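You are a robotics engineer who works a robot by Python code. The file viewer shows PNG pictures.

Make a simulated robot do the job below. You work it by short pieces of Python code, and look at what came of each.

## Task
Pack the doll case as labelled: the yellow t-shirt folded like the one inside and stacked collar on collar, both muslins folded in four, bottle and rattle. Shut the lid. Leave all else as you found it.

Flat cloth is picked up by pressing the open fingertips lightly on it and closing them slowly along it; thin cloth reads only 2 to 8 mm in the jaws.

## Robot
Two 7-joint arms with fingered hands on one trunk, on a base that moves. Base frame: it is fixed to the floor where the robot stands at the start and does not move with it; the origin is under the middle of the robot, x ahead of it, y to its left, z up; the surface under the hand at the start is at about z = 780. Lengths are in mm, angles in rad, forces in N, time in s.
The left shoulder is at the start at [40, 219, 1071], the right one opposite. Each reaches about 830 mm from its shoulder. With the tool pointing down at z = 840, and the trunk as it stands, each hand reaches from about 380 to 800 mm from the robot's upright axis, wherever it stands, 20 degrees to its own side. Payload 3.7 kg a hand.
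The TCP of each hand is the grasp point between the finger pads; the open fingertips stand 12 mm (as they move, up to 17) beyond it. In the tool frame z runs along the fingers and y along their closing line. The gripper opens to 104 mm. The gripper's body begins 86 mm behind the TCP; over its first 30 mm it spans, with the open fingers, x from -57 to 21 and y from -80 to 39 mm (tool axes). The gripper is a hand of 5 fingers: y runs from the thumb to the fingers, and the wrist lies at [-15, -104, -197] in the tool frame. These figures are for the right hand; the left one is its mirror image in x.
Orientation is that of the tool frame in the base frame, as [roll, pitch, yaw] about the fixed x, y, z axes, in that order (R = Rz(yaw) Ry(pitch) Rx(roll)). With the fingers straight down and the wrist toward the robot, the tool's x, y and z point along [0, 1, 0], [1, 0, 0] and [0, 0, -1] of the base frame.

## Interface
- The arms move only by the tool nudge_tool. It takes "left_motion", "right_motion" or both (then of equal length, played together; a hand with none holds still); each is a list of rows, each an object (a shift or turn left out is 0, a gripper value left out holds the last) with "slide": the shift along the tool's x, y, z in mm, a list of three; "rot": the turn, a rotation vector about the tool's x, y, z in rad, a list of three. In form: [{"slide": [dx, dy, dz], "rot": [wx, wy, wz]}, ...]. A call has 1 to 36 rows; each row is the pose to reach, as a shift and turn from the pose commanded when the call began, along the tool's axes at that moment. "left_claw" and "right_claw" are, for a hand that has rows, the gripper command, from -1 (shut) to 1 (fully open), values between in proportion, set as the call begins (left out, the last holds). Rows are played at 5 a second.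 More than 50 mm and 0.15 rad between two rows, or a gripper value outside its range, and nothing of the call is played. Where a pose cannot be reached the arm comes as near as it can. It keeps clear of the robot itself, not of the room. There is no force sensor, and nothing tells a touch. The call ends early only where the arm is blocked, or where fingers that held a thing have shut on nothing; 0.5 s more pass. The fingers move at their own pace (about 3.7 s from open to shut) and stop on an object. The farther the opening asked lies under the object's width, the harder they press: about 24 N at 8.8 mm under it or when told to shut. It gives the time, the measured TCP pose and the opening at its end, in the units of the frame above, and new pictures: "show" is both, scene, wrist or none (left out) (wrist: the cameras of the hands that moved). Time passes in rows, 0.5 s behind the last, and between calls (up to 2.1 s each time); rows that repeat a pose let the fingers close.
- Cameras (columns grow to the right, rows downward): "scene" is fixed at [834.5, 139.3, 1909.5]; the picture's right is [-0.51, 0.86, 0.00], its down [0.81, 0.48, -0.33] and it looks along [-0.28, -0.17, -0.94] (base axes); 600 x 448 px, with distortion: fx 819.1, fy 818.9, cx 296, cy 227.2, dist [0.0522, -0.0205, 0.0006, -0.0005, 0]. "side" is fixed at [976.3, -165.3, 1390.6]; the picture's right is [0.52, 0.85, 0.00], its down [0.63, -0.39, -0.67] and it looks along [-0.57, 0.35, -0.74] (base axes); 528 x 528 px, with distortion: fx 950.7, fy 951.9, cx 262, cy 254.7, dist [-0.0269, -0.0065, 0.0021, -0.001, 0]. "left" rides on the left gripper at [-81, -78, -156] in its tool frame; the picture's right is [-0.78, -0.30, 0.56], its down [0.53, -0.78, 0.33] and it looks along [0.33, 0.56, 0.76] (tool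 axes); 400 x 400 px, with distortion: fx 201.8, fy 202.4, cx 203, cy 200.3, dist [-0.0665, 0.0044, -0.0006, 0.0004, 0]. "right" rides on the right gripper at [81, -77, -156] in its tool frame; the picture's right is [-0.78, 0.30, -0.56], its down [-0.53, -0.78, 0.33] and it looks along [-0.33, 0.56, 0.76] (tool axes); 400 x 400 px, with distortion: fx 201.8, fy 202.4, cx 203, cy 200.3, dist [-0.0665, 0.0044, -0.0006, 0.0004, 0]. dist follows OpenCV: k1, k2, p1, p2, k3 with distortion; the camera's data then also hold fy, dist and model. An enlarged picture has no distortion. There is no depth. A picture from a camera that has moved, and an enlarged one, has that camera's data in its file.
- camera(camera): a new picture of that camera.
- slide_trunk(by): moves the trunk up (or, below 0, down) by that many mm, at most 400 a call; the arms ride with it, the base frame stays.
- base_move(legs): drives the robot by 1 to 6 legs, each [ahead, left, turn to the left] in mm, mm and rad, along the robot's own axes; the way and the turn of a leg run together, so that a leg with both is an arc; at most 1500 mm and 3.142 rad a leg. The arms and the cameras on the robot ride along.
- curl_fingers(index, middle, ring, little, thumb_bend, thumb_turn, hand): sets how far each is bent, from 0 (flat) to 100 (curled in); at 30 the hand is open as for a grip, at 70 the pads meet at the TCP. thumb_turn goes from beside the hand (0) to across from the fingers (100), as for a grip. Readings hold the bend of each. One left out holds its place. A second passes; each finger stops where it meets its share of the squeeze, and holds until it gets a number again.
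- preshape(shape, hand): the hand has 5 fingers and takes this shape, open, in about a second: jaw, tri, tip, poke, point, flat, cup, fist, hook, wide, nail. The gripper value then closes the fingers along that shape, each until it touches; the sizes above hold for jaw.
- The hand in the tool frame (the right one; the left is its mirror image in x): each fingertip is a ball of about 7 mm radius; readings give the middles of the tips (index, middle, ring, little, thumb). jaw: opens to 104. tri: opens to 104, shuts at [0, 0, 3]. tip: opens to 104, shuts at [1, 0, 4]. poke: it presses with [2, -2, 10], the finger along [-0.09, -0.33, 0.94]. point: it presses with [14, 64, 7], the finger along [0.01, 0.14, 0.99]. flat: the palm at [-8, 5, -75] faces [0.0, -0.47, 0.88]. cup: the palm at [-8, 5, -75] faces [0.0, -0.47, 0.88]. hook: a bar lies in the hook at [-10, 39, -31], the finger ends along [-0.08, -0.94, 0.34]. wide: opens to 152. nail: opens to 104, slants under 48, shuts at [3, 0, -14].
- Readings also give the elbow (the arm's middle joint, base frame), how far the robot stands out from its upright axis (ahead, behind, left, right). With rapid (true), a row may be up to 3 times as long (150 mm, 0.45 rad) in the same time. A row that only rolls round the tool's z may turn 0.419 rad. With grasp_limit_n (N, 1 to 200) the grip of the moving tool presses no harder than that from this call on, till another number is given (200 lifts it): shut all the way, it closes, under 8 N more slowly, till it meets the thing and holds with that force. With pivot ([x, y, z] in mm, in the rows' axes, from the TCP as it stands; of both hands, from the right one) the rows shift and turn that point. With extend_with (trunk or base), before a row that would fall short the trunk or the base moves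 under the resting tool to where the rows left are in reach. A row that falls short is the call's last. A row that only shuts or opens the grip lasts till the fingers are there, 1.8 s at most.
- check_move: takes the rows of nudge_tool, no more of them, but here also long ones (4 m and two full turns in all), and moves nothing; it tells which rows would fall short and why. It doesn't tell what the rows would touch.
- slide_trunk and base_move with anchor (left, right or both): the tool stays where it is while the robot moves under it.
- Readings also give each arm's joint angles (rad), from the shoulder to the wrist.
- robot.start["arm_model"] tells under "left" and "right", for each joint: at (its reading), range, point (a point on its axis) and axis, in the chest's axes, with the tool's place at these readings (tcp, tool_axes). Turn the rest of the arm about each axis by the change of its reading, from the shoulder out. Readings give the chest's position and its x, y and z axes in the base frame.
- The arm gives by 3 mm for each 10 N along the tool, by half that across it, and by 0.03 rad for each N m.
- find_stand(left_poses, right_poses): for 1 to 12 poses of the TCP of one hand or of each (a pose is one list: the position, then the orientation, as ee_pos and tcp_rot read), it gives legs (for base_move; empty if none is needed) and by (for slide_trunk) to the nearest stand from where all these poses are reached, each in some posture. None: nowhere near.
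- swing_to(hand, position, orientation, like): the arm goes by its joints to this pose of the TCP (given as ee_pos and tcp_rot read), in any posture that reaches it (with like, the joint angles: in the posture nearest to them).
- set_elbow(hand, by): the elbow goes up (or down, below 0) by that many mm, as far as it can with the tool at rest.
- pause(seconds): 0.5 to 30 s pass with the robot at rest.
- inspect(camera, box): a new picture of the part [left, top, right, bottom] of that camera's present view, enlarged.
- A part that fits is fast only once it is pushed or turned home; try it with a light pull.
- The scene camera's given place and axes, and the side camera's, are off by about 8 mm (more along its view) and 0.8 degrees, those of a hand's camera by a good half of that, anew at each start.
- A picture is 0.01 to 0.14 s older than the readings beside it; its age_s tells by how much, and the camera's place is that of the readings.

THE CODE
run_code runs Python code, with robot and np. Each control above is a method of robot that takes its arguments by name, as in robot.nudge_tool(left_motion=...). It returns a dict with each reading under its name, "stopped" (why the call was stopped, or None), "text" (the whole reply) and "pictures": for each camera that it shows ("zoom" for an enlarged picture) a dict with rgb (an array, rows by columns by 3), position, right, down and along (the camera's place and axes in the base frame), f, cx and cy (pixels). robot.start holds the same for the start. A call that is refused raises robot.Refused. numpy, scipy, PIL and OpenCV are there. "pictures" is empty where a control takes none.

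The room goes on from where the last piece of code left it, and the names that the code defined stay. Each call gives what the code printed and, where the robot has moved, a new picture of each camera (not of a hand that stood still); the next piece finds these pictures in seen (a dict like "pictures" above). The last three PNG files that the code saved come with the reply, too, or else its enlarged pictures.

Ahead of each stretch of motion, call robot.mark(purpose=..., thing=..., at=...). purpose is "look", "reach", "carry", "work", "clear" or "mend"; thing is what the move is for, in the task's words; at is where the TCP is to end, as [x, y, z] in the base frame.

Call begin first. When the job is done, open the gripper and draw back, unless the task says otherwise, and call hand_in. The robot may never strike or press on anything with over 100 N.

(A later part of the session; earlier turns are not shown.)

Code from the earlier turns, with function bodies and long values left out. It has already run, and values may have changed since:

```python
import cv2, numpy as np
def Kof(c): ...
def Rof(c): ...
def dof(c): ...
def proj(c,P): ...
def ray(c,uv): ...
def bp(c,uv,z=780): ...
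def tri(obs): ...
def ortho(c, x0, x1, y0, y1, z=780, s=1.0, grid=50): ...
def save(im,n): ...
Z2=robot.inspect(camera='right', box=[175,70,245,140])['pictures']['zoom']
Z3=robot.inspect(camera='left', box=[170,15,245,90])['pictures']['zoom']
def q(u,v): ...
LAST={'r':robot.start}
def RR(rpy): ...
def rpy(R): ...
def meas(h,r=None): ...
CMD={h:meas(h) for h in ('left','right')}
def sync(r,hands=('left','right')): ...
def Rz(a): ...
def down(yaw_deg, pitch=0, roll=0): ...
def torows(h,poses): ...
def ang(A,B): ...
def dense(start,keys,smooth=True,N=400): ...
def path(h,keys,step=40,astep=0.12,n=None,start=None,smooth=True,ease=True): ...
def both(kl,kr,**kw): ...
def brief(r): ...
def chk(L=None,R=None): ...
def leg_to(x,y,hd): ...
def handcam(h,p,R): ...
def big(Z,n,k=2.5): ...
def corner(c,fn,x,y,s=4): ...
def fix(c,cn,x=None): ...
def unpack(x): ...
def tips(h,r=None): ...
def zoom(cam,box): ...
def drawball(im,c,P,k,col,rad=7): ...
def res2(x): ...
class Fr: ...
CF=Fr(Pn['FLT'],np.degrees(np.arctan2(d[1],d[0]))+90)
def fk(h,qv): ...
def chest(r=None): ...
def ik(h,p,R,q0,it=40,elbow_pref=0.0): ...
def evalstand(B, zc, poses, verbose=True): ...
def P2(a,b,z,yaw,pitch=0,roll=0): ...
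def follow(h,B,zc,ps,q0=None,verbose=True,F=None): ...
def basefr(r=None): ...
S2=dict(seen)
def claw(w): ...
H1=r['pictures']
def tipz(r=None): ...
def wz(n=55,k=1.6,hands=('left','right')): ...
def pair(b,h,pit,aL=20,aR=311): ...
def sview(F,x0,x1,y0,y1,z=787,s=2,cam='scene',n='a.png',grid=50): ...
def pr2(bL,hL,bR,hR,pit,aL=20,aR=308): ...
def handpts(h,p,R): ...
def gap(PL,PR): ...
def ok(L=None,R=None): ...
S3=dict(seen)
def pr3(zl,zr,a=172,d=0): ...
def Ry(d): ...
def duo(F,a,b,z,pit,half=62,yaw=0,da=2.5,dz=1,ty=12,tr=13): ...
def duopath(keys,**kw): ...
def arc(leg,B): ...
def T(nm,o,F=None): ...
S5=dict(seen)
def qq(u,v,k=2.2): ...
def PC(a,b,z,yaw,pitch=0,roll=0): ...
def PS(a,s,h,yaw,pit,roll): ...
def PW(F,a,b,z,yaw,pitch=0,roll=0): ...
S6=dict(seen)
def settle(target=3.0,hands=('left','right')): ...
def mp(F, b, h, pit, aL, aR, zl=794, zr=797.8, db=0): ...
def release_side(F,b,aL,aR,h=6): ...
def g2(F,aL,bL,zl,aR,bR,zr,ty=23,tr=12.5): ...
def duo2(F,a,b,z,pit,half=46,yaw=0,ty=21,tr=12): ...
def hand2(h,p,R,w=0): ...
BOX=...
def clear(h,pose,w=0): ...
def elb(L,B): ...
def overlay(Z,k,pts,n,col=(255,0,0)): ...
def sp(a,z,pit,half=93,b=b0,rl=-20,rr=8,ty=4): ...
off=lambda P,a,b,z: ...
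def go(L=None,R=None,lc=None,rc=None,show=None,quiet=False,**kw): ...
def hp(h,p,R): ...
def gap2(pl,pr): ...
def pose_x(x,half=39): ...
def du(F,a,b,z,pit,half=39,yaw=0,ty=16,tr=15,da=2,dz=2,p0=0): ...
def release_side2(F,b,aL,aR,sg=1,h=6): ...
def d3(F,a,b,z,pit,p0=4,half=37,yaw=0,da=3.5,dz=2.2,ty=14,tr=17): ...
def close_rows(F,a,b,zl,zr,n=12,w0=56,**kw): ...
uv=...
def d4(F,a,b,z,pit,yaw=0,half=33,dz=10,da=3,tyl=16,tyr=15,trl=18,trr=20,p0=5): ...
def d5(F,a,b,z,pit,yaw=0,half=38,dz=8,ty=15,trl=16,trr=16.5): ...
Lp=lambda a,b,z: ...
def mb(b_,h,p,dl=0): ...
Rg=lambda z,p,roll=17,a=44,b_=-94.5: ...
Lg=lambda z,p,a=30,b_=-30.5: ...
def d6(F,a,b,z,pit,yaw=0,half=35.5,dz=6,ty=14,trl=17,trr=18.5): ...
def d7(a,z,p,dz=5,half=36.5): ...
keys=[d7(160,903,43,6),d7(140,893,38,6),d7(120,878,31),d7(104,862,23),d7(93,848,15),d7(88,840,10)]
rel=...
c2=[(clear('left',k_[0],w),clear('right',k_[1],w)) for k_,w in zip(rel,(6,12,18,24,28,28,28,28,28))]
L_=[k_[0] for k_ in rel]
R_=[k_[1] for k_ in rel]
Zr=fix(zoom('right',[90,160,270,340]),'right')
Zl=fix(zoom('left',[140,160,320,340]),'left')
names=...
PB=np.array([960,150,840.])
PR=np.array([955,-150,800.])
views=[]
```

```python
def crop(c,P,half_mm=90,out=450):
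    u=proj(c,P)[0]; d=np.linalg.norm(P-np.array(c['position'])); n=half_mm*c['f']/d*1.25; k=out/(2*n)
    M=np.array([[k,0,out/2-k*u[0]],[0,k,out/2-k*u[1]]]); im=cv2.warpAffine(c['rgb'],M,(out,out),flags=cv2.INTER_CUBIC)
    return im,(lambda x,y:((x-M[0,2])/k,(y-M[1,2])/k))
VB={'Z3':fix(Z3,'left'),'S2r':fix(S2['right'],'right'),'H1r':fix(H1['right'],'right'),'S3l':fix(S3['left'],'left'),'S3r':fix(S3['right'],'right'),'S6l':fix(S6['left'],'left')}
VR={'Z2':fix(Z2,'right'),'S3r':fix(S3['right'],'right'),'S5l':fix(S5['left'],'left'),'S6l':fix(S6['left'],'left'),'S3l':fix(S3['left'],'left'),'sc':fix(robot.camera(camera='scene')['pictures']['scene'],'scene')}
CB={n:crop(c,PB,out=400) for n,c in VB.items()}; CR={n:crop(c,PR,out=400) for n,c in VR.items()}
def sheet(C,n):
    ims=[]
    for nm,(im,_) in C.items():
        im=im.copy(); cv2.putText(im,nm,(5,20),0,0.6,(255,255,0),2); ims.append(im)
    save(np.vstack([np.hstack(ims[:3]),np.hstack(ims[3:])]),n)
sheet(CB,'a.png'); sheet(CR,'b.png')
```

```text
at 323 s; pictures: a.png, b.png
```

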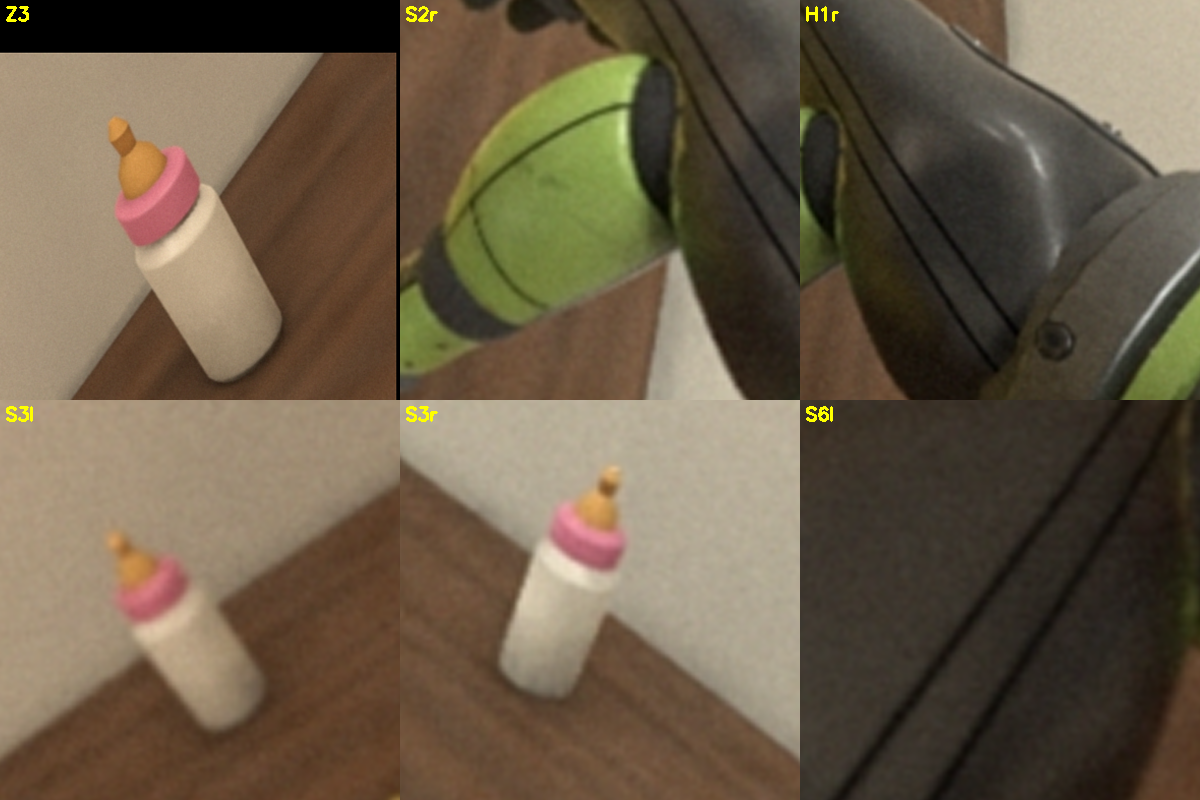

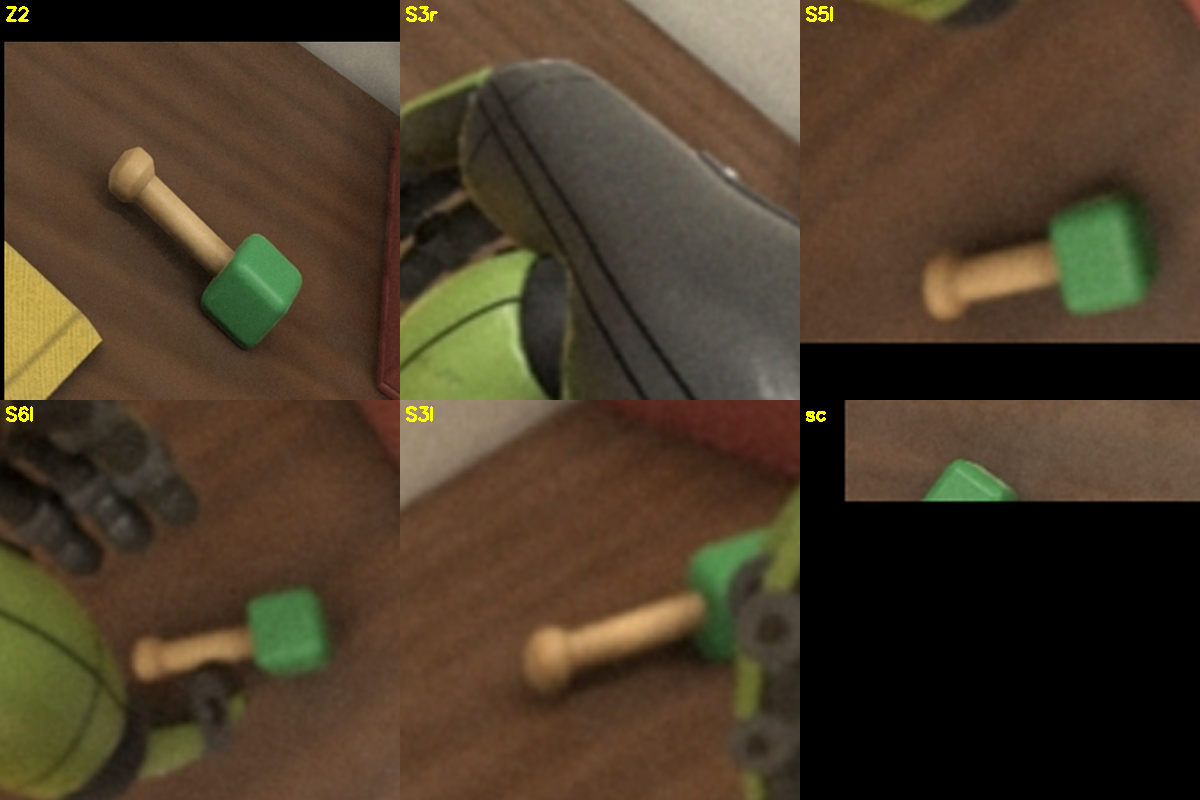

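```python
W0=Fr((0,0),0)
def ob(V,C,n,x,y): return (V[n],C[n][1](x%400,y%400))
tip=T('teat tip',[ob(VB,CB,'Z3',118,120),ob(VB,CB,'S3l',115,534),ob(VB,CB,'S3r',612,468)],W0)
col=T('collar top centre',[ob(VB,CB,'Z3',150,182),ob(VB,CB,'S3l',146,582),ob(VB,CB,'S3r',592,525)],W0)
bas=T('base centre',[ob(VB,CB,'Z3',245,347),ob(VB,CB,'S3l',234,700),ob(VB,CB,'S3r',538,672)],W0)
sh=T('shoulder',[ob(VB,CB,'Z3',177,225),ob(VB,CB,'S3l',172,612),ob(VB,CB,'S3r',578,560)],W0)
def width(V,C,n,p1,p2,P):
    c=V[n]; d=np.linalg.norm(P-np.array(c['position'])); r1=ray(c,C[n][1](p1[0]%400,p1[1]%400)); r2=ray(c,C[n][1](p2[0]%400,p2[1]%400)); return d*np.linalg.norm(r1-r2)
print('body dia',width(VB,CB,'Z3',(172,313),(247,254),(bas+sh)/2),width(VB,CB,'S3r',(517,608),(598,632),(bas+sh)/2),'collar',width(VB,CB,'Z3',(120,228),(190,165),col))
kn=T('knob',[ob(VR,CR,'Z2',131,174),ob(VR,CR,'S5l',944,287),ob(VR,CR,'S6l',150,660),ob(VR,CR,'S3l',548,660)],W0)
hd=T('head',[ob(VR,CR,'Z2',252,290),ob(VR,CR,'S5l',1104,255),ob(VR,CR,'S6l',288,631)],W0)
print('knob dia',width(VR,CR,'Z2',(115,197),(149,152),kn),'shaft',width(VR,CR,'Z2',(176,229),(196,207),(kn+hd)/2),'head len',width(VR,CR,'Z2',(203,298),(246,345),hd),width(VR,CR,'S6l',(250,635),(326,627),hd),width(VR,CR,'S6l',(285,589),(295,673),hd))
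print(np.linalg.norm(kn-hd),np.degrees(np.arctan2(*(kn-hd)[1::-1])),CF.l(kn),CF.l(hd),CF.l(bas),uv(bas),uv(hd),uv(CF.w(237,-528,0)),uv(CF.w(237,0,0)))
```

```text
teat tip [949.1 163.  890.1] [2.3 1.4 2.8]
collar top centre [951.2 164.6 864.5] [1.5 1.1 2.5]
base centre [953.5 165.4 785.1] [3.5 1.1 4. ]
shoulder [950.6 163.7 846.5] [2.6 2.1 4. ]
body dia 39.82188888756539 42.067875228566336 collar 35.84090131186552
knob [ 929.3 -116.1  800.5] [0.4 2.4 0.8 2.9]
head [ 923.7 -193.1  802.5] [0.6 1.  1. ]
knob dia 24.942042149557793 shaft 13.445426794600042 head len 30.559167082592882 38.75912931841702 41.85123747718838
Traceback (most recent call last):
  File "code147", line 13, in <module>
    print(np.linalg.norm(kn-hd),np.degrees(np.arctan2(*(kn-hd)[1::-1])),CF.l(kn),CF.l(hd),CF.l(bas),uv(bas),uv(hd),uv(CF.w(237,-528,0)),uv(CF.w(237,0,0)))
                                                                                                    ~~^^^^^
TypeError: 'tuple' object is not callable
at 323 s; pictures: none, as the robot has not moved
```

```python
TF=Fr((0,0),21.5)
print('bottle',TF.l(np.array([951,164,0.])),'rattle',TF.l(hd),TF.l(kn),'base',TF.l(basefr().w(0,0,0)),CF.l(basefr().w(0,0,0)))
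cr=fix(robot.camera(camera='right')['pictures']['right'],'right')
save(np.hstack([ortho(CF.cam(cr),-20,250,-560,-390,z=z_,s=2.4,grid=25) for z_ in (799,848,884)]),'a.png')
def clr(h,pose,w):
    P,rr=hand2(h,pose[0],pose[1],w); Pl=(P-CF.w(0,0,0))@CF.R; m=1e9
    for k_,bx in BOX.items():
        lo=np.array([b_[0] for b_ in bx]); hi=np.array([b_[1] for b_ in bx])
        m=min(m,(np.linalg.norm(np.maximum(0,np.maximum(lo-Pl,Pl-hi)),axis=1)-rr).min())
    return m
for h,a_,w,y0,sg in (('left',160,46,-90,1),('right',102,42,90,-1)):
    for z_ in (845,838,830,822):
        best=[]
        for dy in (-30,-15,0,15,30):
            for lean in (0,10,20,30):
                for p in (-15,-10,-5,0,5,10,15):
                    for b_ in range(-484,-455,3):
                        best.append((round(clr(h,PC(a_,b_,z_,y0+dy,p,sg*lean),w),1),dy,lean,p,b_))
        best.sort(reverse=True); print(h,z_,best[:2],[x for x in best if x[2]==20][:2],[x for x in best if x[2]==20 and x[1]==0][:1])
print(CF.R.T@PC(0,0,0,-90,0,20)[1][:,2],CF.R.T@PC(0,0,0,90,0,-20)[1][:,2])
```

```text
bottle [ 944.93330833 -195.95418547    0.        ] rattle [ 788.65532066 -518.2008155   802.5       ] [ 822.0862535  -448.61106964  800.5       ] base [ 140.60270667 -831.59550196    0.        ] [-604.33616251 -330.21331165    0.        ]
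left 845 [(np.float64(1.5), -30, 30, 0, -466), (np.float64(1.4), -30, 30, 5, -469)] [(np.float64(-0.2), -30, 20, 5, -466), (np.float64(-0.3), 30, 20, -10, -457)] [(np.float64(-0.4), 0, 20, -10, -457)]
left 838 [(np.float64(-0.2), 30, 0, 15, -475), (np.float64(-0.7), 30, 0, 5, -469)] [(np.float64(-2.7), 30, 20, 0, -463), (np.float64(-3.3), 30, 20, -10, -460)] [(np.float64(-4.1), 0, 20, 0, -466)]
left 830 [(np.float64(-2.8), 30, 0, -5, -466), (np.float64(-3.4), 30, 0, 0, -469)] [(np.float64(-3.9), 30, 20, 10, -469), (np.float64(-4.2), 30, 20, -10, -460)] [(np.float64(-5.8), 0, 20, 10, -475)]
left 822 [(np.float64(-4.1), 30, 0, 0, -469), (np.float64(-4.7), 30, 0, -10, -466)] [(np.float64(-5.7), 30, 20, 0, -466), (np.float64(-5.7), 30, 20, -15, -460)] [(np.float64(-7.9), 0, 20, 0, -472)]
right 845 [(np.float64(3.5), -30, 30, 15, -463), (np.float64(3.4), -30, 30, 10, -466)] [(np.float64(3.0), -30, 20, -5, -475), (np.float64(2.7), -30, 20, -10, -478)] [(np.float64(-1.1), 0, 20, -15, -475)]
right 838 [(np.float64(0.5), -30, 30, 10, -469), (np.float64(0.4), -30, 0, -15, -478)] [(np.float64(-0.3), -30, 20, -10, -481), (np.float64(-0.6), -30, 20, 10, -466)] [(np.float64(-3.8), 0, 20, -15, -478)]
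right 830 [(np.float64(-2.4), -30, 30, 5, -475), (np.float64(-2.5), -30, 30, 10, -472)] [(np.float64(-2.9), -30, 20, -5, -478), (np.float64(-3.2), -30, 20, 0, -475)] [(np.float64(-6.3), 0, 20, -15, -478)]
right 822 [(np.float64(-5.0), -30, 20, 5, -472), (np.float64(-5.1), -30, 30, 10, -472)] [(np.float64(-5.0), -30, 20, 5, -472), (np.float64(-5.5), -30, 20, -5, -481)] [(np.float64(-8.3), 0, 20, 0, -457)]
[ 3.42020143e-01  4.71341110e-17 -9.39692621e-01] [ 3.42020143e-01 -2.07226342e-17 -9.39692621e-01]
at 323 s; pictures: a.png
```

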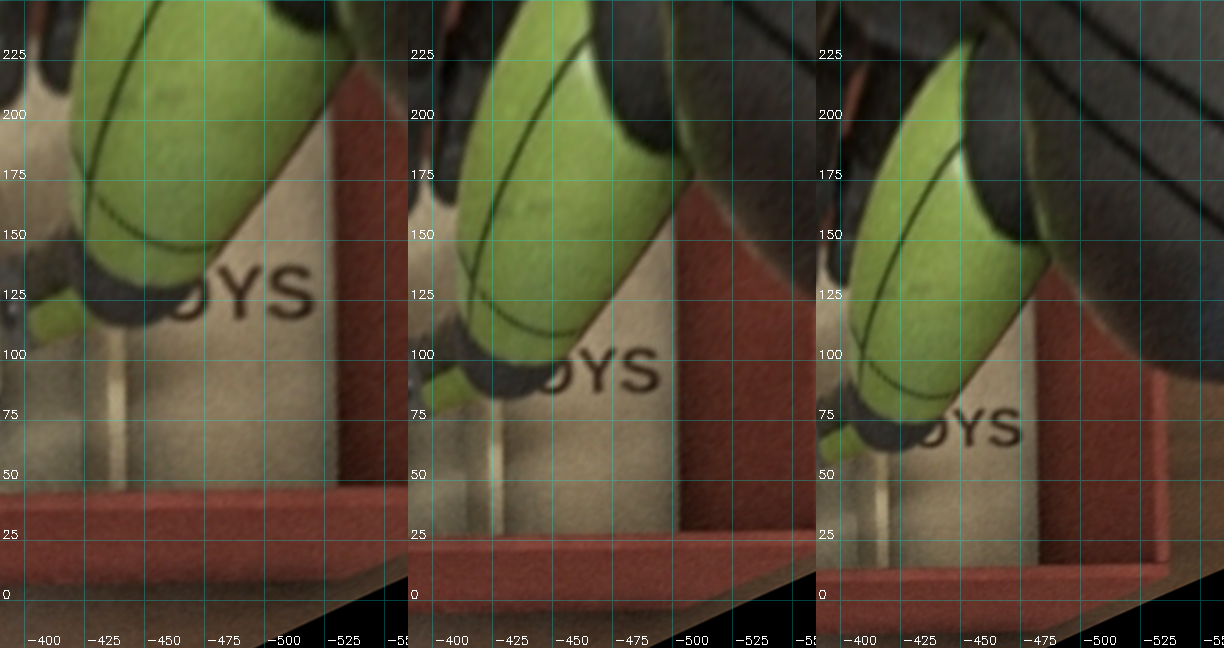

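```python
BOX['right']=((0,237),(-533,-526),(780,877)); BOX['front']=((0,8),(-533,-4),(780,877)); BOX['back']=((230,237),(-533,-4),(780,877)); BOX['lid']=((238,262),(-533,-4),(877,1120)); BOX['d2']=((0,237),(-427,-421),(780,841))
bot=np.array([951,164,854.]); 
def Lb(yaw,back=0,up=0): 
    R=down(yaw,0,-40); return (bot-R[:,2]*back+[0,0,up],R)
rat=np.array([924,-191,817.]); Rr_=lambda up:(rat+[0,0,up],down(-4,0,-8))
for u_,v_,hd_ in ((205,-400,16),(205,-440,21.5),(205,-480,21.5)):
    Bp=Fr(TF.w(u_,v_,0)[:2],hd_); print('pick',u_,v_,hd_,Bp.w(0,0,0).round())
    for yaw in (45,60):
        follow('left',Bp,1069,[(CMD['left'][0]-basefr().w(0,0,0)+Bp.w(0,0,0),CMD['left'][1]),Lb(yaw,70),Lb(yaw)],F=TF)
    follow('right',Bp,1069,[Rr_(70),Rr_(0)],F=TF)
for a_,b_,dh in ((-505,-430,-10),(-515,-390,-6),(-505,-410,-4)):
    Bd=Fr(CF.w(a_,b_,0)[:2],CF.deg+dh); print('deliver',a_,b_,dh,TF.l(Bd.w(0,0,0)).round())
    follow('left',Bd,1069,[PC(100,-400,950,-50,0,0),PC(155,-472,930,-90,0,20),PC(155,-472,845,-90,0,20)],F=CF)
    o=follow('right',Bd,1069,[PC(60,-500,950,45,0,-15),PC(102,-472,930,90,0,-25),PC(102,-472,853,90,0,-25)],F=CF)
    print('  right elbow v',[TF.l(Bd.w(x[2][3][0],x[2][3][1],0))[1].round() for x in o])
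```

```text
pick 205 -400 16 [ 337. -297.    0.]
l [ 861. -466.  932.] err 0.0 marg 0.66 reach 515 [ 1.23  0.26 -0.9   1.27  0.86 -1.09  0.51] el [336. 285. 980.] wr [ 539.  104. 1090.]
l [ 927. -155.  908.] err 0.0 marg 1.01 reach 523 [ 1.04  0.73 -0.64  1.22  0.99 -1.    0.95] el [257. 423. 961.] wr [ 534.  384. 1049.]
l [ 945. -196.  854.] err 0.0 marg 1.02 reach 537 [ 1.01  0.62 -0.7   1.13  0.9  -0.88  0.98] el [271. 393. 942.] wr [556. 344. 995.]
l [ 861. -466.  932.] err 0.0 marg 0.66 reach 515 [ 1.23  0.26 -0.9   1.27  0.86 -1.09  0.51] el [336. 285. 980.] wr [ 539.  104. 1090.]
l [ 917. -161.  908.] err 0.0 marg 0.87 reach 487 [ 0.98  0.72 -0.63  1.43  0.64 -1.13  1.4 ] el [251. 420. 946.] wr [ 512.  333. 1049.]
l [ 945. -196.  854.] err 0.0 marg 0.99 reach 517 [ 0.96  0.59 -0.68  1.26  0.53 -1.01  1.42] el [270. 384. 927.] wr [543. 301. 995.]
r [ 790. -516.  887.] err 0.0 marg 0.37 reach 503 [ 1.6   0.22 -1.57  1.34  0.94 -1.63  1.4 ] el [ 352. -268. 1080.] wr [ 496.  -12. 1085.]
r [ 790. -516.  817.] err 0.0 marg 0.48 reach 506 [ 1.51  0.21 -1.67  1.33  0.88 -1.53  1.48] el [ 352. -265. 1049.] wr [ 496.  -12. 1015.]
pick 205 -440 21.5 [ 352. -334.    0.]
l [ 861. -506.  932.] err 0.0 marg 0.53 reach 536 [ 1.29  0.13 -0.97  1.14  0.92 -1.03  0.46] el [346. 243. 995.] wr [ 547.   52. 1090.]
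l [ 927. -155.  908.] err 0.0 marg 1.03 reach 551 [ 1.15  0.63 -0.71  1.02  1.09 -0.96  0.77] el [285. 396. 976.] wr [ 568.  370. 1049.]
l [ 945. -196.  854.] err 0.0 marg 0.92 reach 564 [ 1.11  0.52 -0.75  0.93  1.03 -0.84  0.79] el [297. 365. 957.] wr [586. 329. 995.]
l [ 861. -506.  932.] err 0.0 marg 0.53 reach 536 [ 1.29  0.13 -0.97  1.14  0.92 -1.03  0.46] el [346. 243. 995.] wr [ 547.   52. 1090.]
l [ 917. -161.  908.] err 0.0 marg 0.96 reach 514 [ 1.07  0.66 -0.72  1.28  0.73 -1.05  1.29] el [273. 402. 959.] wr [ 541.  322. 1049.]
l [ 945. -196.  854.] err 0.0 marg 0.92 reach 540 [ 1.05  0.52 -0.76  1.11  0.63 -0.92  1.31] el [291. 364. 943.] wr [569. 287. 995.]
r [ 790. -516.  887.] err 0.0 marg 0.35 reach 497 [ 1.64  0.24 -1.63  1.38  1.   -1.66  1.51] el [ 350. -276. 1092.] wr [ 493.  -20. 1085.]
r [ 790. -516.  817.] err 0.0 marg 0.45 reach 499 [ 1.55  0.23 -1.72  1.36  0.93 -1.56  1.58] el [ 351. -273. 1059.] wr [ 493.  -20. 1015.]
pick 205 -480 21.5 [ 367. -371.    0.]
l [ 861. -546.  932.] err 0.0 marg 0.53 reach 536 [ 1.29  0.13 -0.97  1.14  0.92 -1.03  0.46] el [346. 243. 995.] wr [ 547.   52. 1090.]
l [ 927. -155.  908.] err 0.0 marg 1.05 reach 564 [ 1.17  0.66 -0.68  0.93  1.17 -0.96  0.64] el [282. 403. 983.] wr [ 568.  410. 1049.]
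l [ 945. -196.  854.] err 0.0 marg 0.95 reach 573 [ 1.12  0.55 -0.71  0.85  1.12 -0.84  0.65] el [294. 374. 963.] wr [586. 369. 995.]
l [ 861. -546.  932.] err 0.0 marg 0.53 reach 536 [ 1.29  0.13 -0.97  1.14  0.92 -1.03  0.46] el [346. 243. 995.] wr [ 547.   52. 1090.]
l [ 917. -161.  908.] err 0.0 marg 1.00 reach 523 [ 1.08  0.71 -0.7   1.22  0.81 -1.01  1.19] el [265. 416. 965.] wr [ 541.  362. 1049.]
l [ 945. -196.  854.] err 0.0 marg 0.98 reach 547 [ 1.06  0.57 -0.75  1.06  0.72 -0.88  1.21] el [284. 380. 949.] wr [569. 327. 995.]
r [ 790. -516.  887.] err 0.0 marg 0.34 reach 514 [ 1.65  0.12 -1.64  1.28  1.01 -1.67  1.52] el [ 355. -239. 1092.] wr [ 493.   20. 1085.]
r [ 790. -516.  817.] err 0.0 marg 0.43 reach 517 [ 1.54  0.11 -1.72  1.26  0.95 -1.57  1.6 ] el [ 355. -236. 1059.] wr [ 493.   20. 1015.]
deliver -505 -430 -10 [ 220. -948.    0.]
l [ 100. -400.  950.] err 0.0 marg 0.65 reach 485 [ 1.38  0.59 -1.01  1.44  1.31 -1.35  0.05] el [ 308.  383. 1030.] wr [ 517.  213. 1147.]
l [ 155. -472.  930.] err 0.0 marg 0.75 reach 550 [ 1.43  0.35 -1.07  1.03  1.48 -1.21 -0.92] el [ 341.  310. 1038.] wr [ 583.  167. 1120.]
l [ 155. -472.  845.] err 0.0 marg 0.75 reach 549 [ 1.28  0.35 -1.08  1.04  1.42 -1.08 -0.98] el [332. 312. 992.] wr [ 583.  167. 1035.]
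r [  60. -500.  950.] err 0.0 marg 0.68 reach 481 [ 1.56  0.28 -1.31  1.47  1.17 -1.23  0.14] el [ 348. -289. 1071.] wr [ 476.  -35. 1144.]
r [ 102. -472.  930.] err 0.0 marg 0.57 reach 542 [ 1.45  0.17 -1.17  1.09  1.56 -1.14 -1.05] el [ 353. -254. 1040.] wr [ 552.  -51. 1115.]
r [ 102. -472.  853.] err 0.0 marg 0.57 reach 541 [ 1.3   0.17 -1.18  1.1   1.48 -1.05 -1.11] el [ 345. -255.  994.] wr [ 552.  -51. 1038.]
  right elbow v [np.float64(-1341.0), np.float64(-1309.0), np.float64(-1307.0)]
deliver -515 -390 -6 [ 218. -907.    0.]
l [ 100. -400.  950.] err 0.0 marg 0.68 reach 519 [ 1.43  0.37 -1.05  1.25  1.27 -1.32  0.02] el [ 339.  317. 1039.] wr [ 545.  138. 1147.]
l [ 155. -472.  930.] err 0.0 marg 0.47 reach 587 [ 1.5   0.07 -1.07  0.7   1.47 -1.18 -1.05] el [ 356.  223. 1056.] wr [ 608.   87. 1120.]
l [ 155. -472.  845.] err 0.0 marg 0.48 reach 586 [ 1.35  0.07 -1.09  0.71  1.43 -1.06 -1.11] el [ 350.  225. 1009.] wr [ 608.   87. 1035.]
r [  60. -500.  950.] err 0.0 marg 0.76 reach 468 [ 1.53  0.46 -1.27  1.53  1.19 -1.24  0.09] el [ 331. -343. 1064.] wr [ 486. -108. 1144.]
r [ 102. -472.  930.] err 0.0 marg 0.74 reach 532 [ 1.43  0.33 -1.13  1.16  1.58 -1.17 -1.09] el [ 342. -306. 1034.] wr [ 561. -128. 1115.]
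r [ 102. -472.  853.] err 0.0 marg 0.74 reach 531 [ 1.27  0.33 -1.12  1.17  1.51 -1.08 -1.15] el [ 333. -306.  989.] wr [ 561. -128. 1038.]
  right elbow v [np.float64(-1330.0), np.float64(-1297.0), np.float64(-1295.0)]
deliver -505 -410 -4 [ 224. -928.    0.]
l [ 100. -400.  950.] err 0.0 marg 0.68 reach 512 [ 1.43  0.38 -1.05  1.29  1.29 -1.33  0.01] el [ 337.  322. 1037.] wr [ 538.  138. 1147.]
l [ 155. -472.  930.] err 0.0 marg 0.50 reach 579 [ 1.48  0.1  -1.09  0.79  1.49 -1.19 -1.03] el [ 355.  233. 1051.] wr [ 599.   85. 1120.]
l [ 155. -472.  845.] err 0.0 marg 0.51 reach 578 [ 1.33  0.11 -1.1   0.8   1.44 -1.07 -1.09] el [ 349.  235. 1005.] wr [ 599.   85. 1035.]
r [  60. -500.  950.] err 0.0 marg 0.74 reach 454 [ 1.54  0.48 -1.29  1.6   1.17 -1.26  0.18] el [ 328. -350. 1066.] wr [ 471. -105. 1144.]
r [ 102. -472.  930.] err 0.0 marg 0.78 reach 516 [ 1.43  0.38 -1.16  1.26  1.56 -1.14 -0.99] el [ 338. -320. 1034.] wr [ 545. -129. 1115.]
r [ 102. -472.  853.] err 0.0 marg 0.78 reach 515 [ 1.27  0.38 -1.15  1.27  1.47 -1.05 -1.04] el [ 328. -321.  988.] wr [ 545. -129. 1038.]
  right elbow v [np.float64(-1349.0), np.float64(-1323.0), np.float64(-1321.0)]
at 323 s; pictures: none, as the robot has not moved
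```

```python
Bp=Fr(TF.w(203,-430,0)[:2],18); Bn=basefr()
def rel_to(P,Bfrom,Bto): return (Bto.w(*Bfrom.l(P[0])),Bto.R@Bfrom.R.T@P[1])
preL=Lb(55,75,25); preR=Rr_(105)
tl,tr_=rel_to(preL,Bp,Bn),rel_to(preR,Bp,Bn); print(CF.l(tl[0]),CF.l(tr_[0]))
out=[]
for t in np.linspace(0,1,11):
    Bt=Fr((Bn.w(0,0,0)*(1-t)+Bp.w(0,0,0)*t)[:2],Bn.deg*(1-t)+Bp.deg*t)
    pl,pr=rel_to(preL,Bp,Bt),rel_to(preR,Bp,Bt); P,rr=hand2('left',pl[0],pl[1],104)
    db=(np.hypot(np.hypot(P[:,0]-951,P[:,1]-164)-0,np.maximum(0,P[:,2]-890))-rr-20).min()
    out.append((round(clr('left',pl,104)),round(clr('right',pr,70)),round(db)))
print(out)
L_,R_=both([(CF.w(55,-170,950),down(25,5,-28)),tl],[(CF.w(10,-420,950),down(10,6,3)),tr_],step=42,astep=0.13)
print(len(L_),[round(gap2(a_,b_)[0]) for a_,b_ in zip(L_,R_)],[round(min(clr('left',a_,60),clr('right',b_,60))) for a_,b_ in zip(L_,R_)])
ok(L_,R_)
```

```text
[ 73.38848323  26.98454945 936.45333323] [ -11.52985506 -346.33451906  922.        ]
[(50, 38, 304), (60, 38, 259), (91, 37, 215), (130, 37, 171), (172, 37, 128), (214, 36, 87), (258, 36, 47), (302, 35, 13), (345, 34, 2), (389, 46, 23), (434, 74, 58)]
10 [47, 70, 91, 112, 133, 157, 174, 186, 194, 197] [41, 48, 54, 59, 61, 62, 52, 45, 42, 36]
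at 323 s; pictures: scene, side
```

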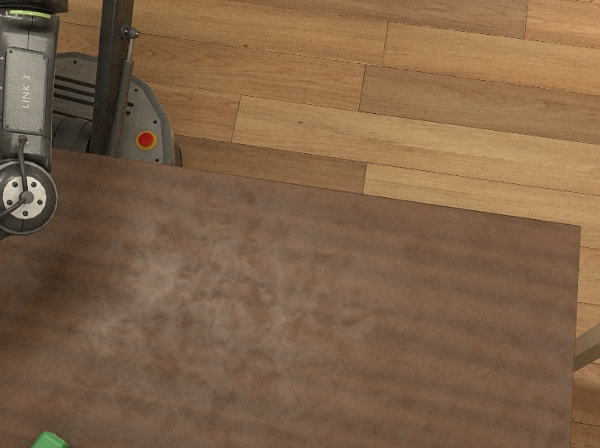

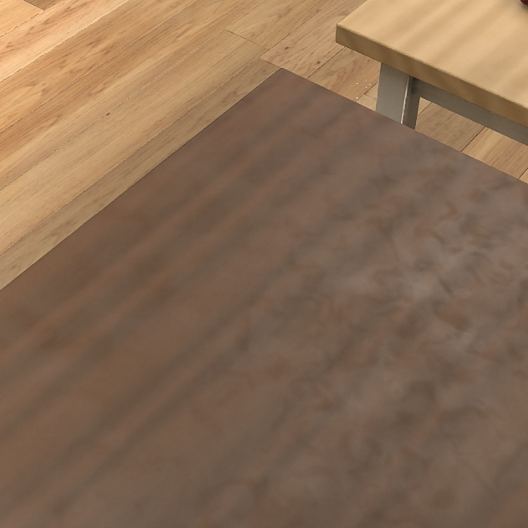

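```python
preL=Lb(55,85,62); tl=rel_to(preL,Bp,Bn)
robot.mark(purpose='reach',thing='bottle and rattle',at=[float(x) for x in bot])
L_,R_=both([(CF.w(55,-140,960),down(28,5,-28)),tl],[(CF.w(15,-385,945),down(8,6,3)),tr_],step=42,astep=0.13)
print(len(L_),[round(gap2(a_,b_)[0]) for a_,b_ in zip(L_,R_)],[round(min(clr('left',a_,60),clr('right',b_,60))) for a_,b_ in zip(L_,R_)])
ok(L_,R_)
r=go(L_,R_,lc=claw(70),rc=claw(62),quiet=True)
cr_sh=fix(robot.camera(camera='left')['pictures']['left'],'left'); big(cr_sh,'c.png',2.2)
r=robot.preshape(shape='tri',hand='left'); LAST['r']=r; print(r['left_bend'],r['left_fingertips'],r['left_grip_width'])
p=Bp.w(0,0,0); leg=leg_to(p[0],p[1],np.radians(Bp.deg)); print(leg)
r=robot.base_move(legs=[leg]); print(r['stopped']); sync(r); brief(r); print(TF.l(basefr().w(0,0,0)))
cl=fix(robot.camera(camera='left')['pictures']['left'],'left'); cr=fix(robot.camera(camera='right')['pictures']['right'],'right')
big(cl,'a.png',2.2); big(cr,'b.png',2.2)
```

```text
10 [42, 56, 72, 89, 108, 134, 158, 180, 202, 213] [41, 48, 52, 54, 57, 60, 60, 52, 42, 36]
[30.0, 30.0, 92.0, 93.0, 34.0, 98.0] [[-7.8, 57.7, 2.7], [9.1, 58.4, 4.1], [24.9, -7.3, -50.4], [36.7, -10.1, -56.9], [0.6, -58.9, 2.1]] 97.6
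[24.7699291454585, 405.72834688428543, 0.06415926535897931]
None
t=330.8 stopped=None
 left: [904.4 191.9 981.2] err=[0. 0. 0.] aerr=0.000 w=97.6 q=[1.091, 0.649, -0.426, 1.311, 0.75, -1.274, 1.063] el=[485.1, 139.0, 966.9]
 right: [ 924.  -194.2  921.6] err=[0. 0. 0.] aerr=0.000 w=61.1 q=[1.506, 0.161, -1.302, 1.323, 0.757, -1.838, 1.304] el=[766.1, -459.0, 1054.8]
 base [347.5, -333.6, 0.318] chest [351.6, -329.5, 1069.6]
[ 201.05529564 -437.74647697    0.        ]
at 332 s; pictures: scene, right, left, side, c.png, a.png, b.png
```

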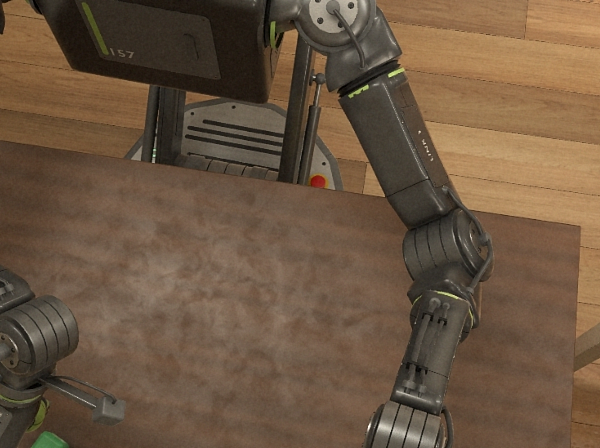

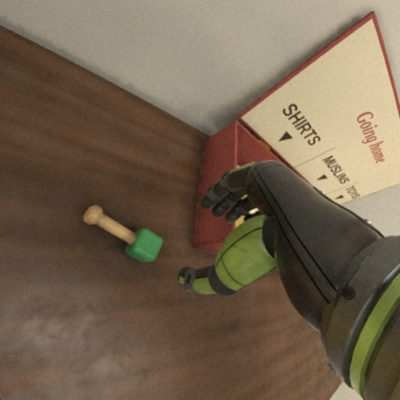

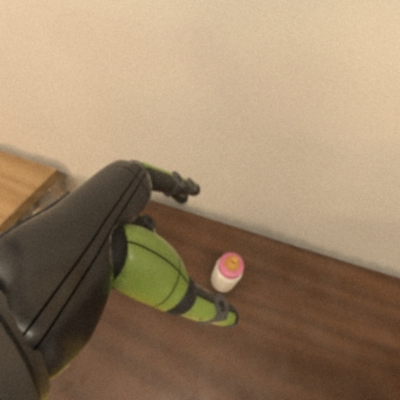

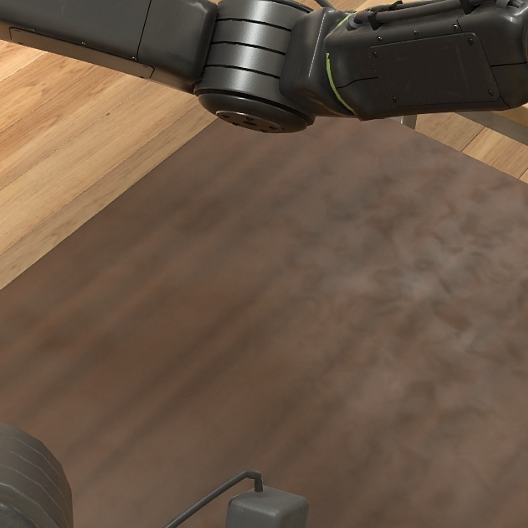

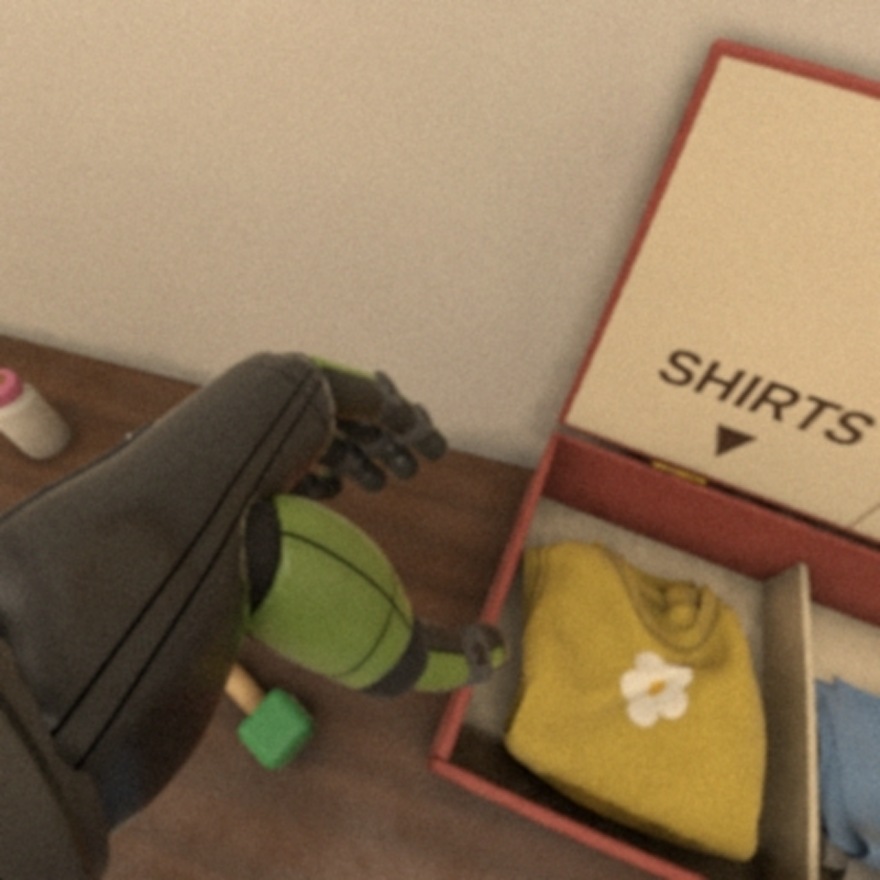

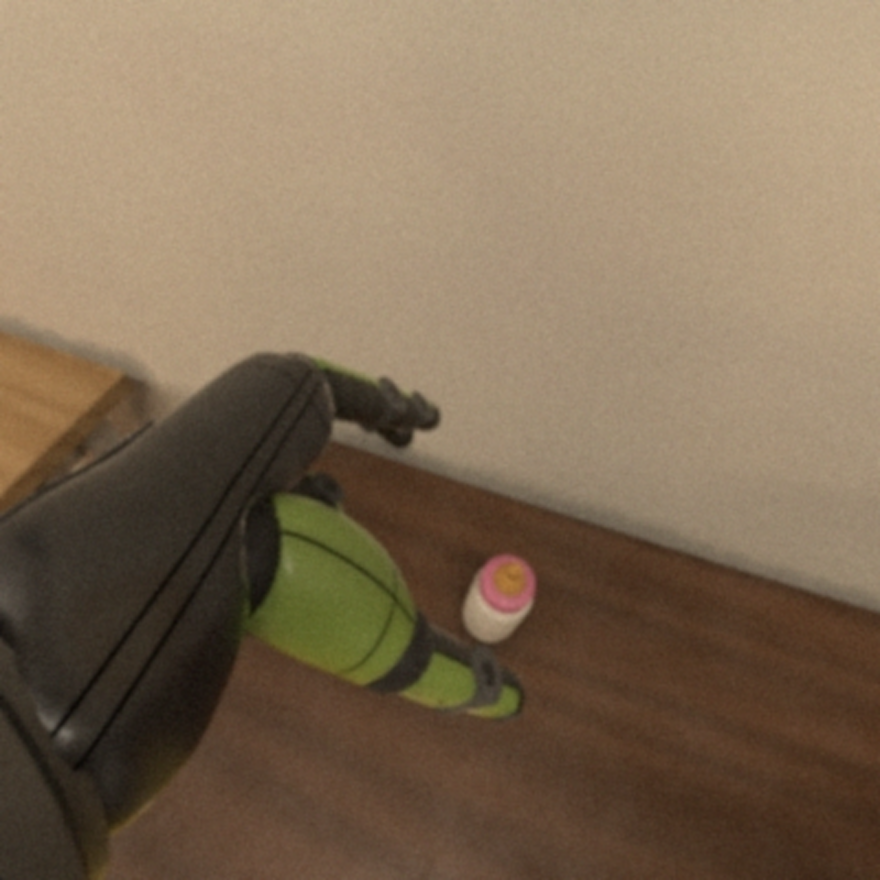

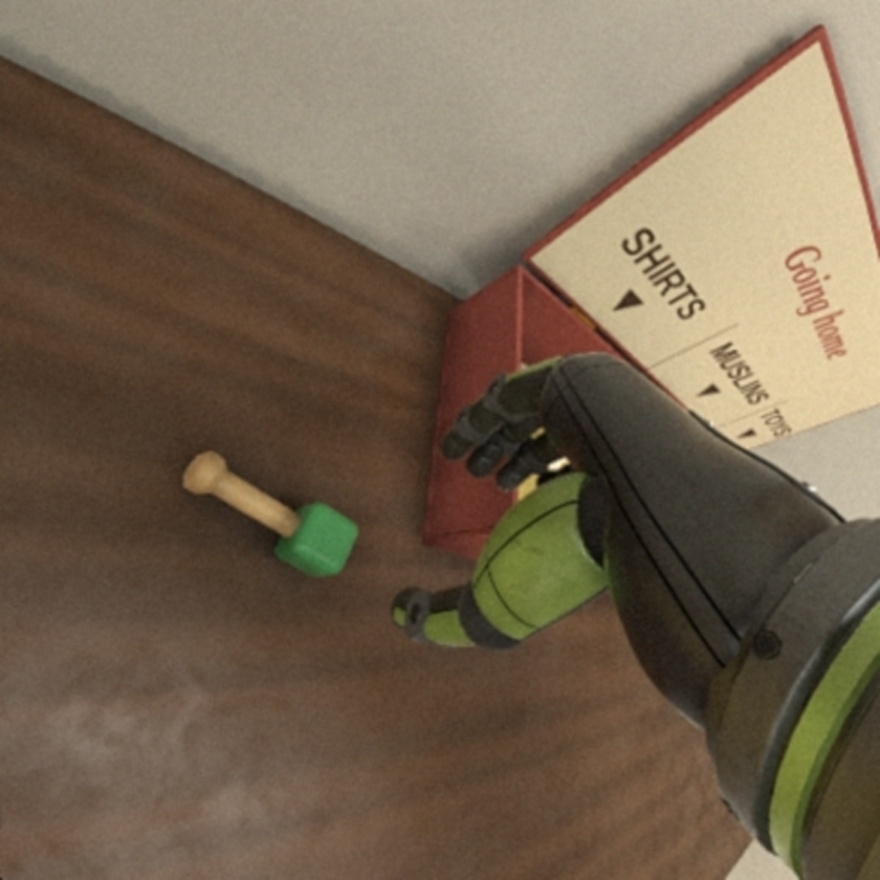

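```python
u=proj(cl,[951,164,840])[0]; Zl=fix(zoom('left',[u[0]-34,u[1]-34,u[0]+34,u[1]+34]),'left')
u=proj(cr,(hd+kn)/2)[0]; Zr=fix(zoom('right',[u[0]-50,u[1]-50,u[0]+50,u[1]+50]),'right')
def lines(Z,k,Ls,n):
    im=cv2.resize(Z['rgb'],None,fx=k,fy=k,interpolation=cv2.INTER_CUBIC).copy()
    for P,c in Ls: cv2.polylines(im,[np.int32((proj(Z,P)+.5)*k)],False,c,1,cv2.LINE_AA)
    save(im,n)
th=np.linspace(0,2*np.pi,40); circ=lambda c,r_:np.array(c)+np.stack([r_*np.cos(th),r_*np.sin(th),0*th],1)
lines(Zl,2.2,[(circ([951,164,784],20.5),(0,255,0)),(circ([951,164,843],20.5),(0,255,255)),(circ([951,164,865],18),(0,0,255)),(circ([951,164,888],4),(255,0,0))],'a.png')
RF=Fr((924,-193),-4)
sq=lambda z,h_:[RF.w(x,y,z) for x,y in ((-h_,-h_),(h_,-h_),(h_,h_),(-h_,h_),(-h_,-h_))]
lines(Zr,2.2,[(sq(787,18),(255,0,0)),(sq(823,18),(0,0,255)),([RF.w(0,0,805),RF.w(0,77,800)],(255,255,0))],'b.png')
print(Zl['position'],Zr['position'])
```

```text
[ 836.66015363  155.00140438 1142.77528737] [ 852.1227312   -87.46533357 1065.26052678]
at 334 s; pictures: a.png, b.png
```

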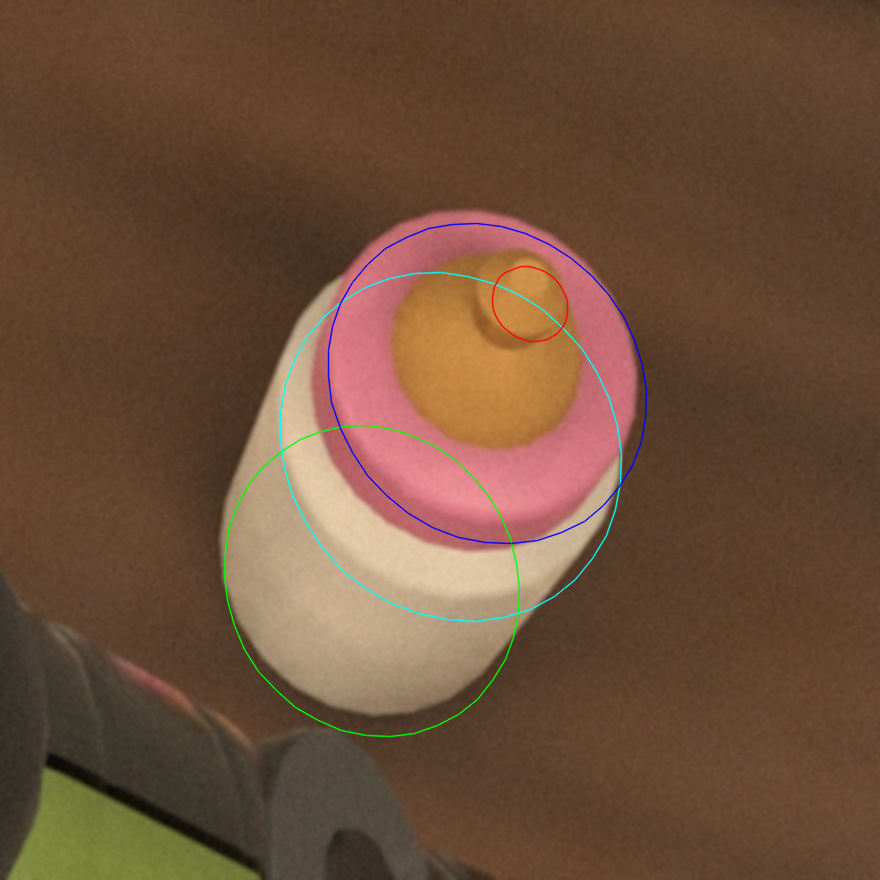

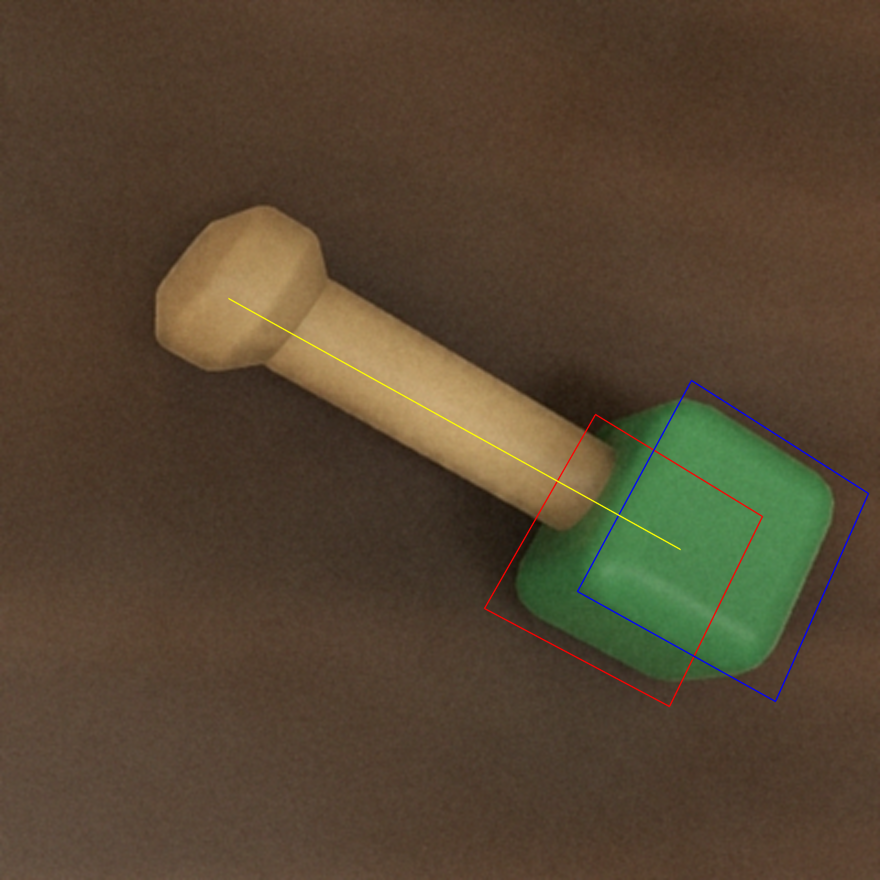

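```python
Rb=down(55,0,-40); nh=Rb[:,2].copy(); nh[2]=0; nh/=np.linalg.norm(nh)
bot=np.array([952.5,164.5,854.])-1.5*nh
Gl=(bot,Rb); Gr=(np.array([925,-190.5,815.]),down(-4,0,-8))
L_,R_=both([(bot-Rb[:,2]*45+[0,0,12],Rb),Gl],[(Gr[0]+[0,0,40],Gr[1]),Gr],step=26)
print(len(L_),[round(clr('right',b_,62)) for b_ in R_])
ok(L_,R_)
r=go(L_,R_,lc=claw(62),rc=claw(56)); tipz()
wz(60,2.0)
```

```text
7 [67, 56, 49, 44, 43, 42, 42]
t=338.6 stopped=None
 left: [951.3 164.2 853.3] err=[ 0.  -1.2 -0.7] aerr=0.003 w=59.8 q=[0.941, 0.504, -0.473, 1.141, 0.618, -0.991, 1.065] el=[499.0, 100.8, 918.0]
 right: [ 925.3 -190.9  815.5] err=[ 0.3 -0.4  0.5] aerr=0.004 w=55.0 q=[1.34, 0.157, -1.4, 1.295, 0.651, -1.689, 1.391] el=[759.0, -459.8, 1001.0]
 base [347.4, -333.5, 0.318] chest [352.0, -330.1, 1069.1]
  left tips z-7 [848.5 837.7 872.6 870.6 843.5] bend [47.0, 46.0, 95.0, 96.0, 48.0, 100.0] tool [[-8.4, 37.9, 4.0], [8.7, 37.9, 3.8], [0.7, -38.8, 3.2]]
  right tips z-7 [804.4 806.  812.9 827.  805.3] bend [49.0, 48.0, 48.0, 48.0, 49.0, 100.0] tool [[6.0, 35.3, 3.4], [-10.9, 34.6, 4.2], [0.0, -36.2, 3.1]]
at 339 s; pictures: scene, right, left, side, left.png, right.png
```

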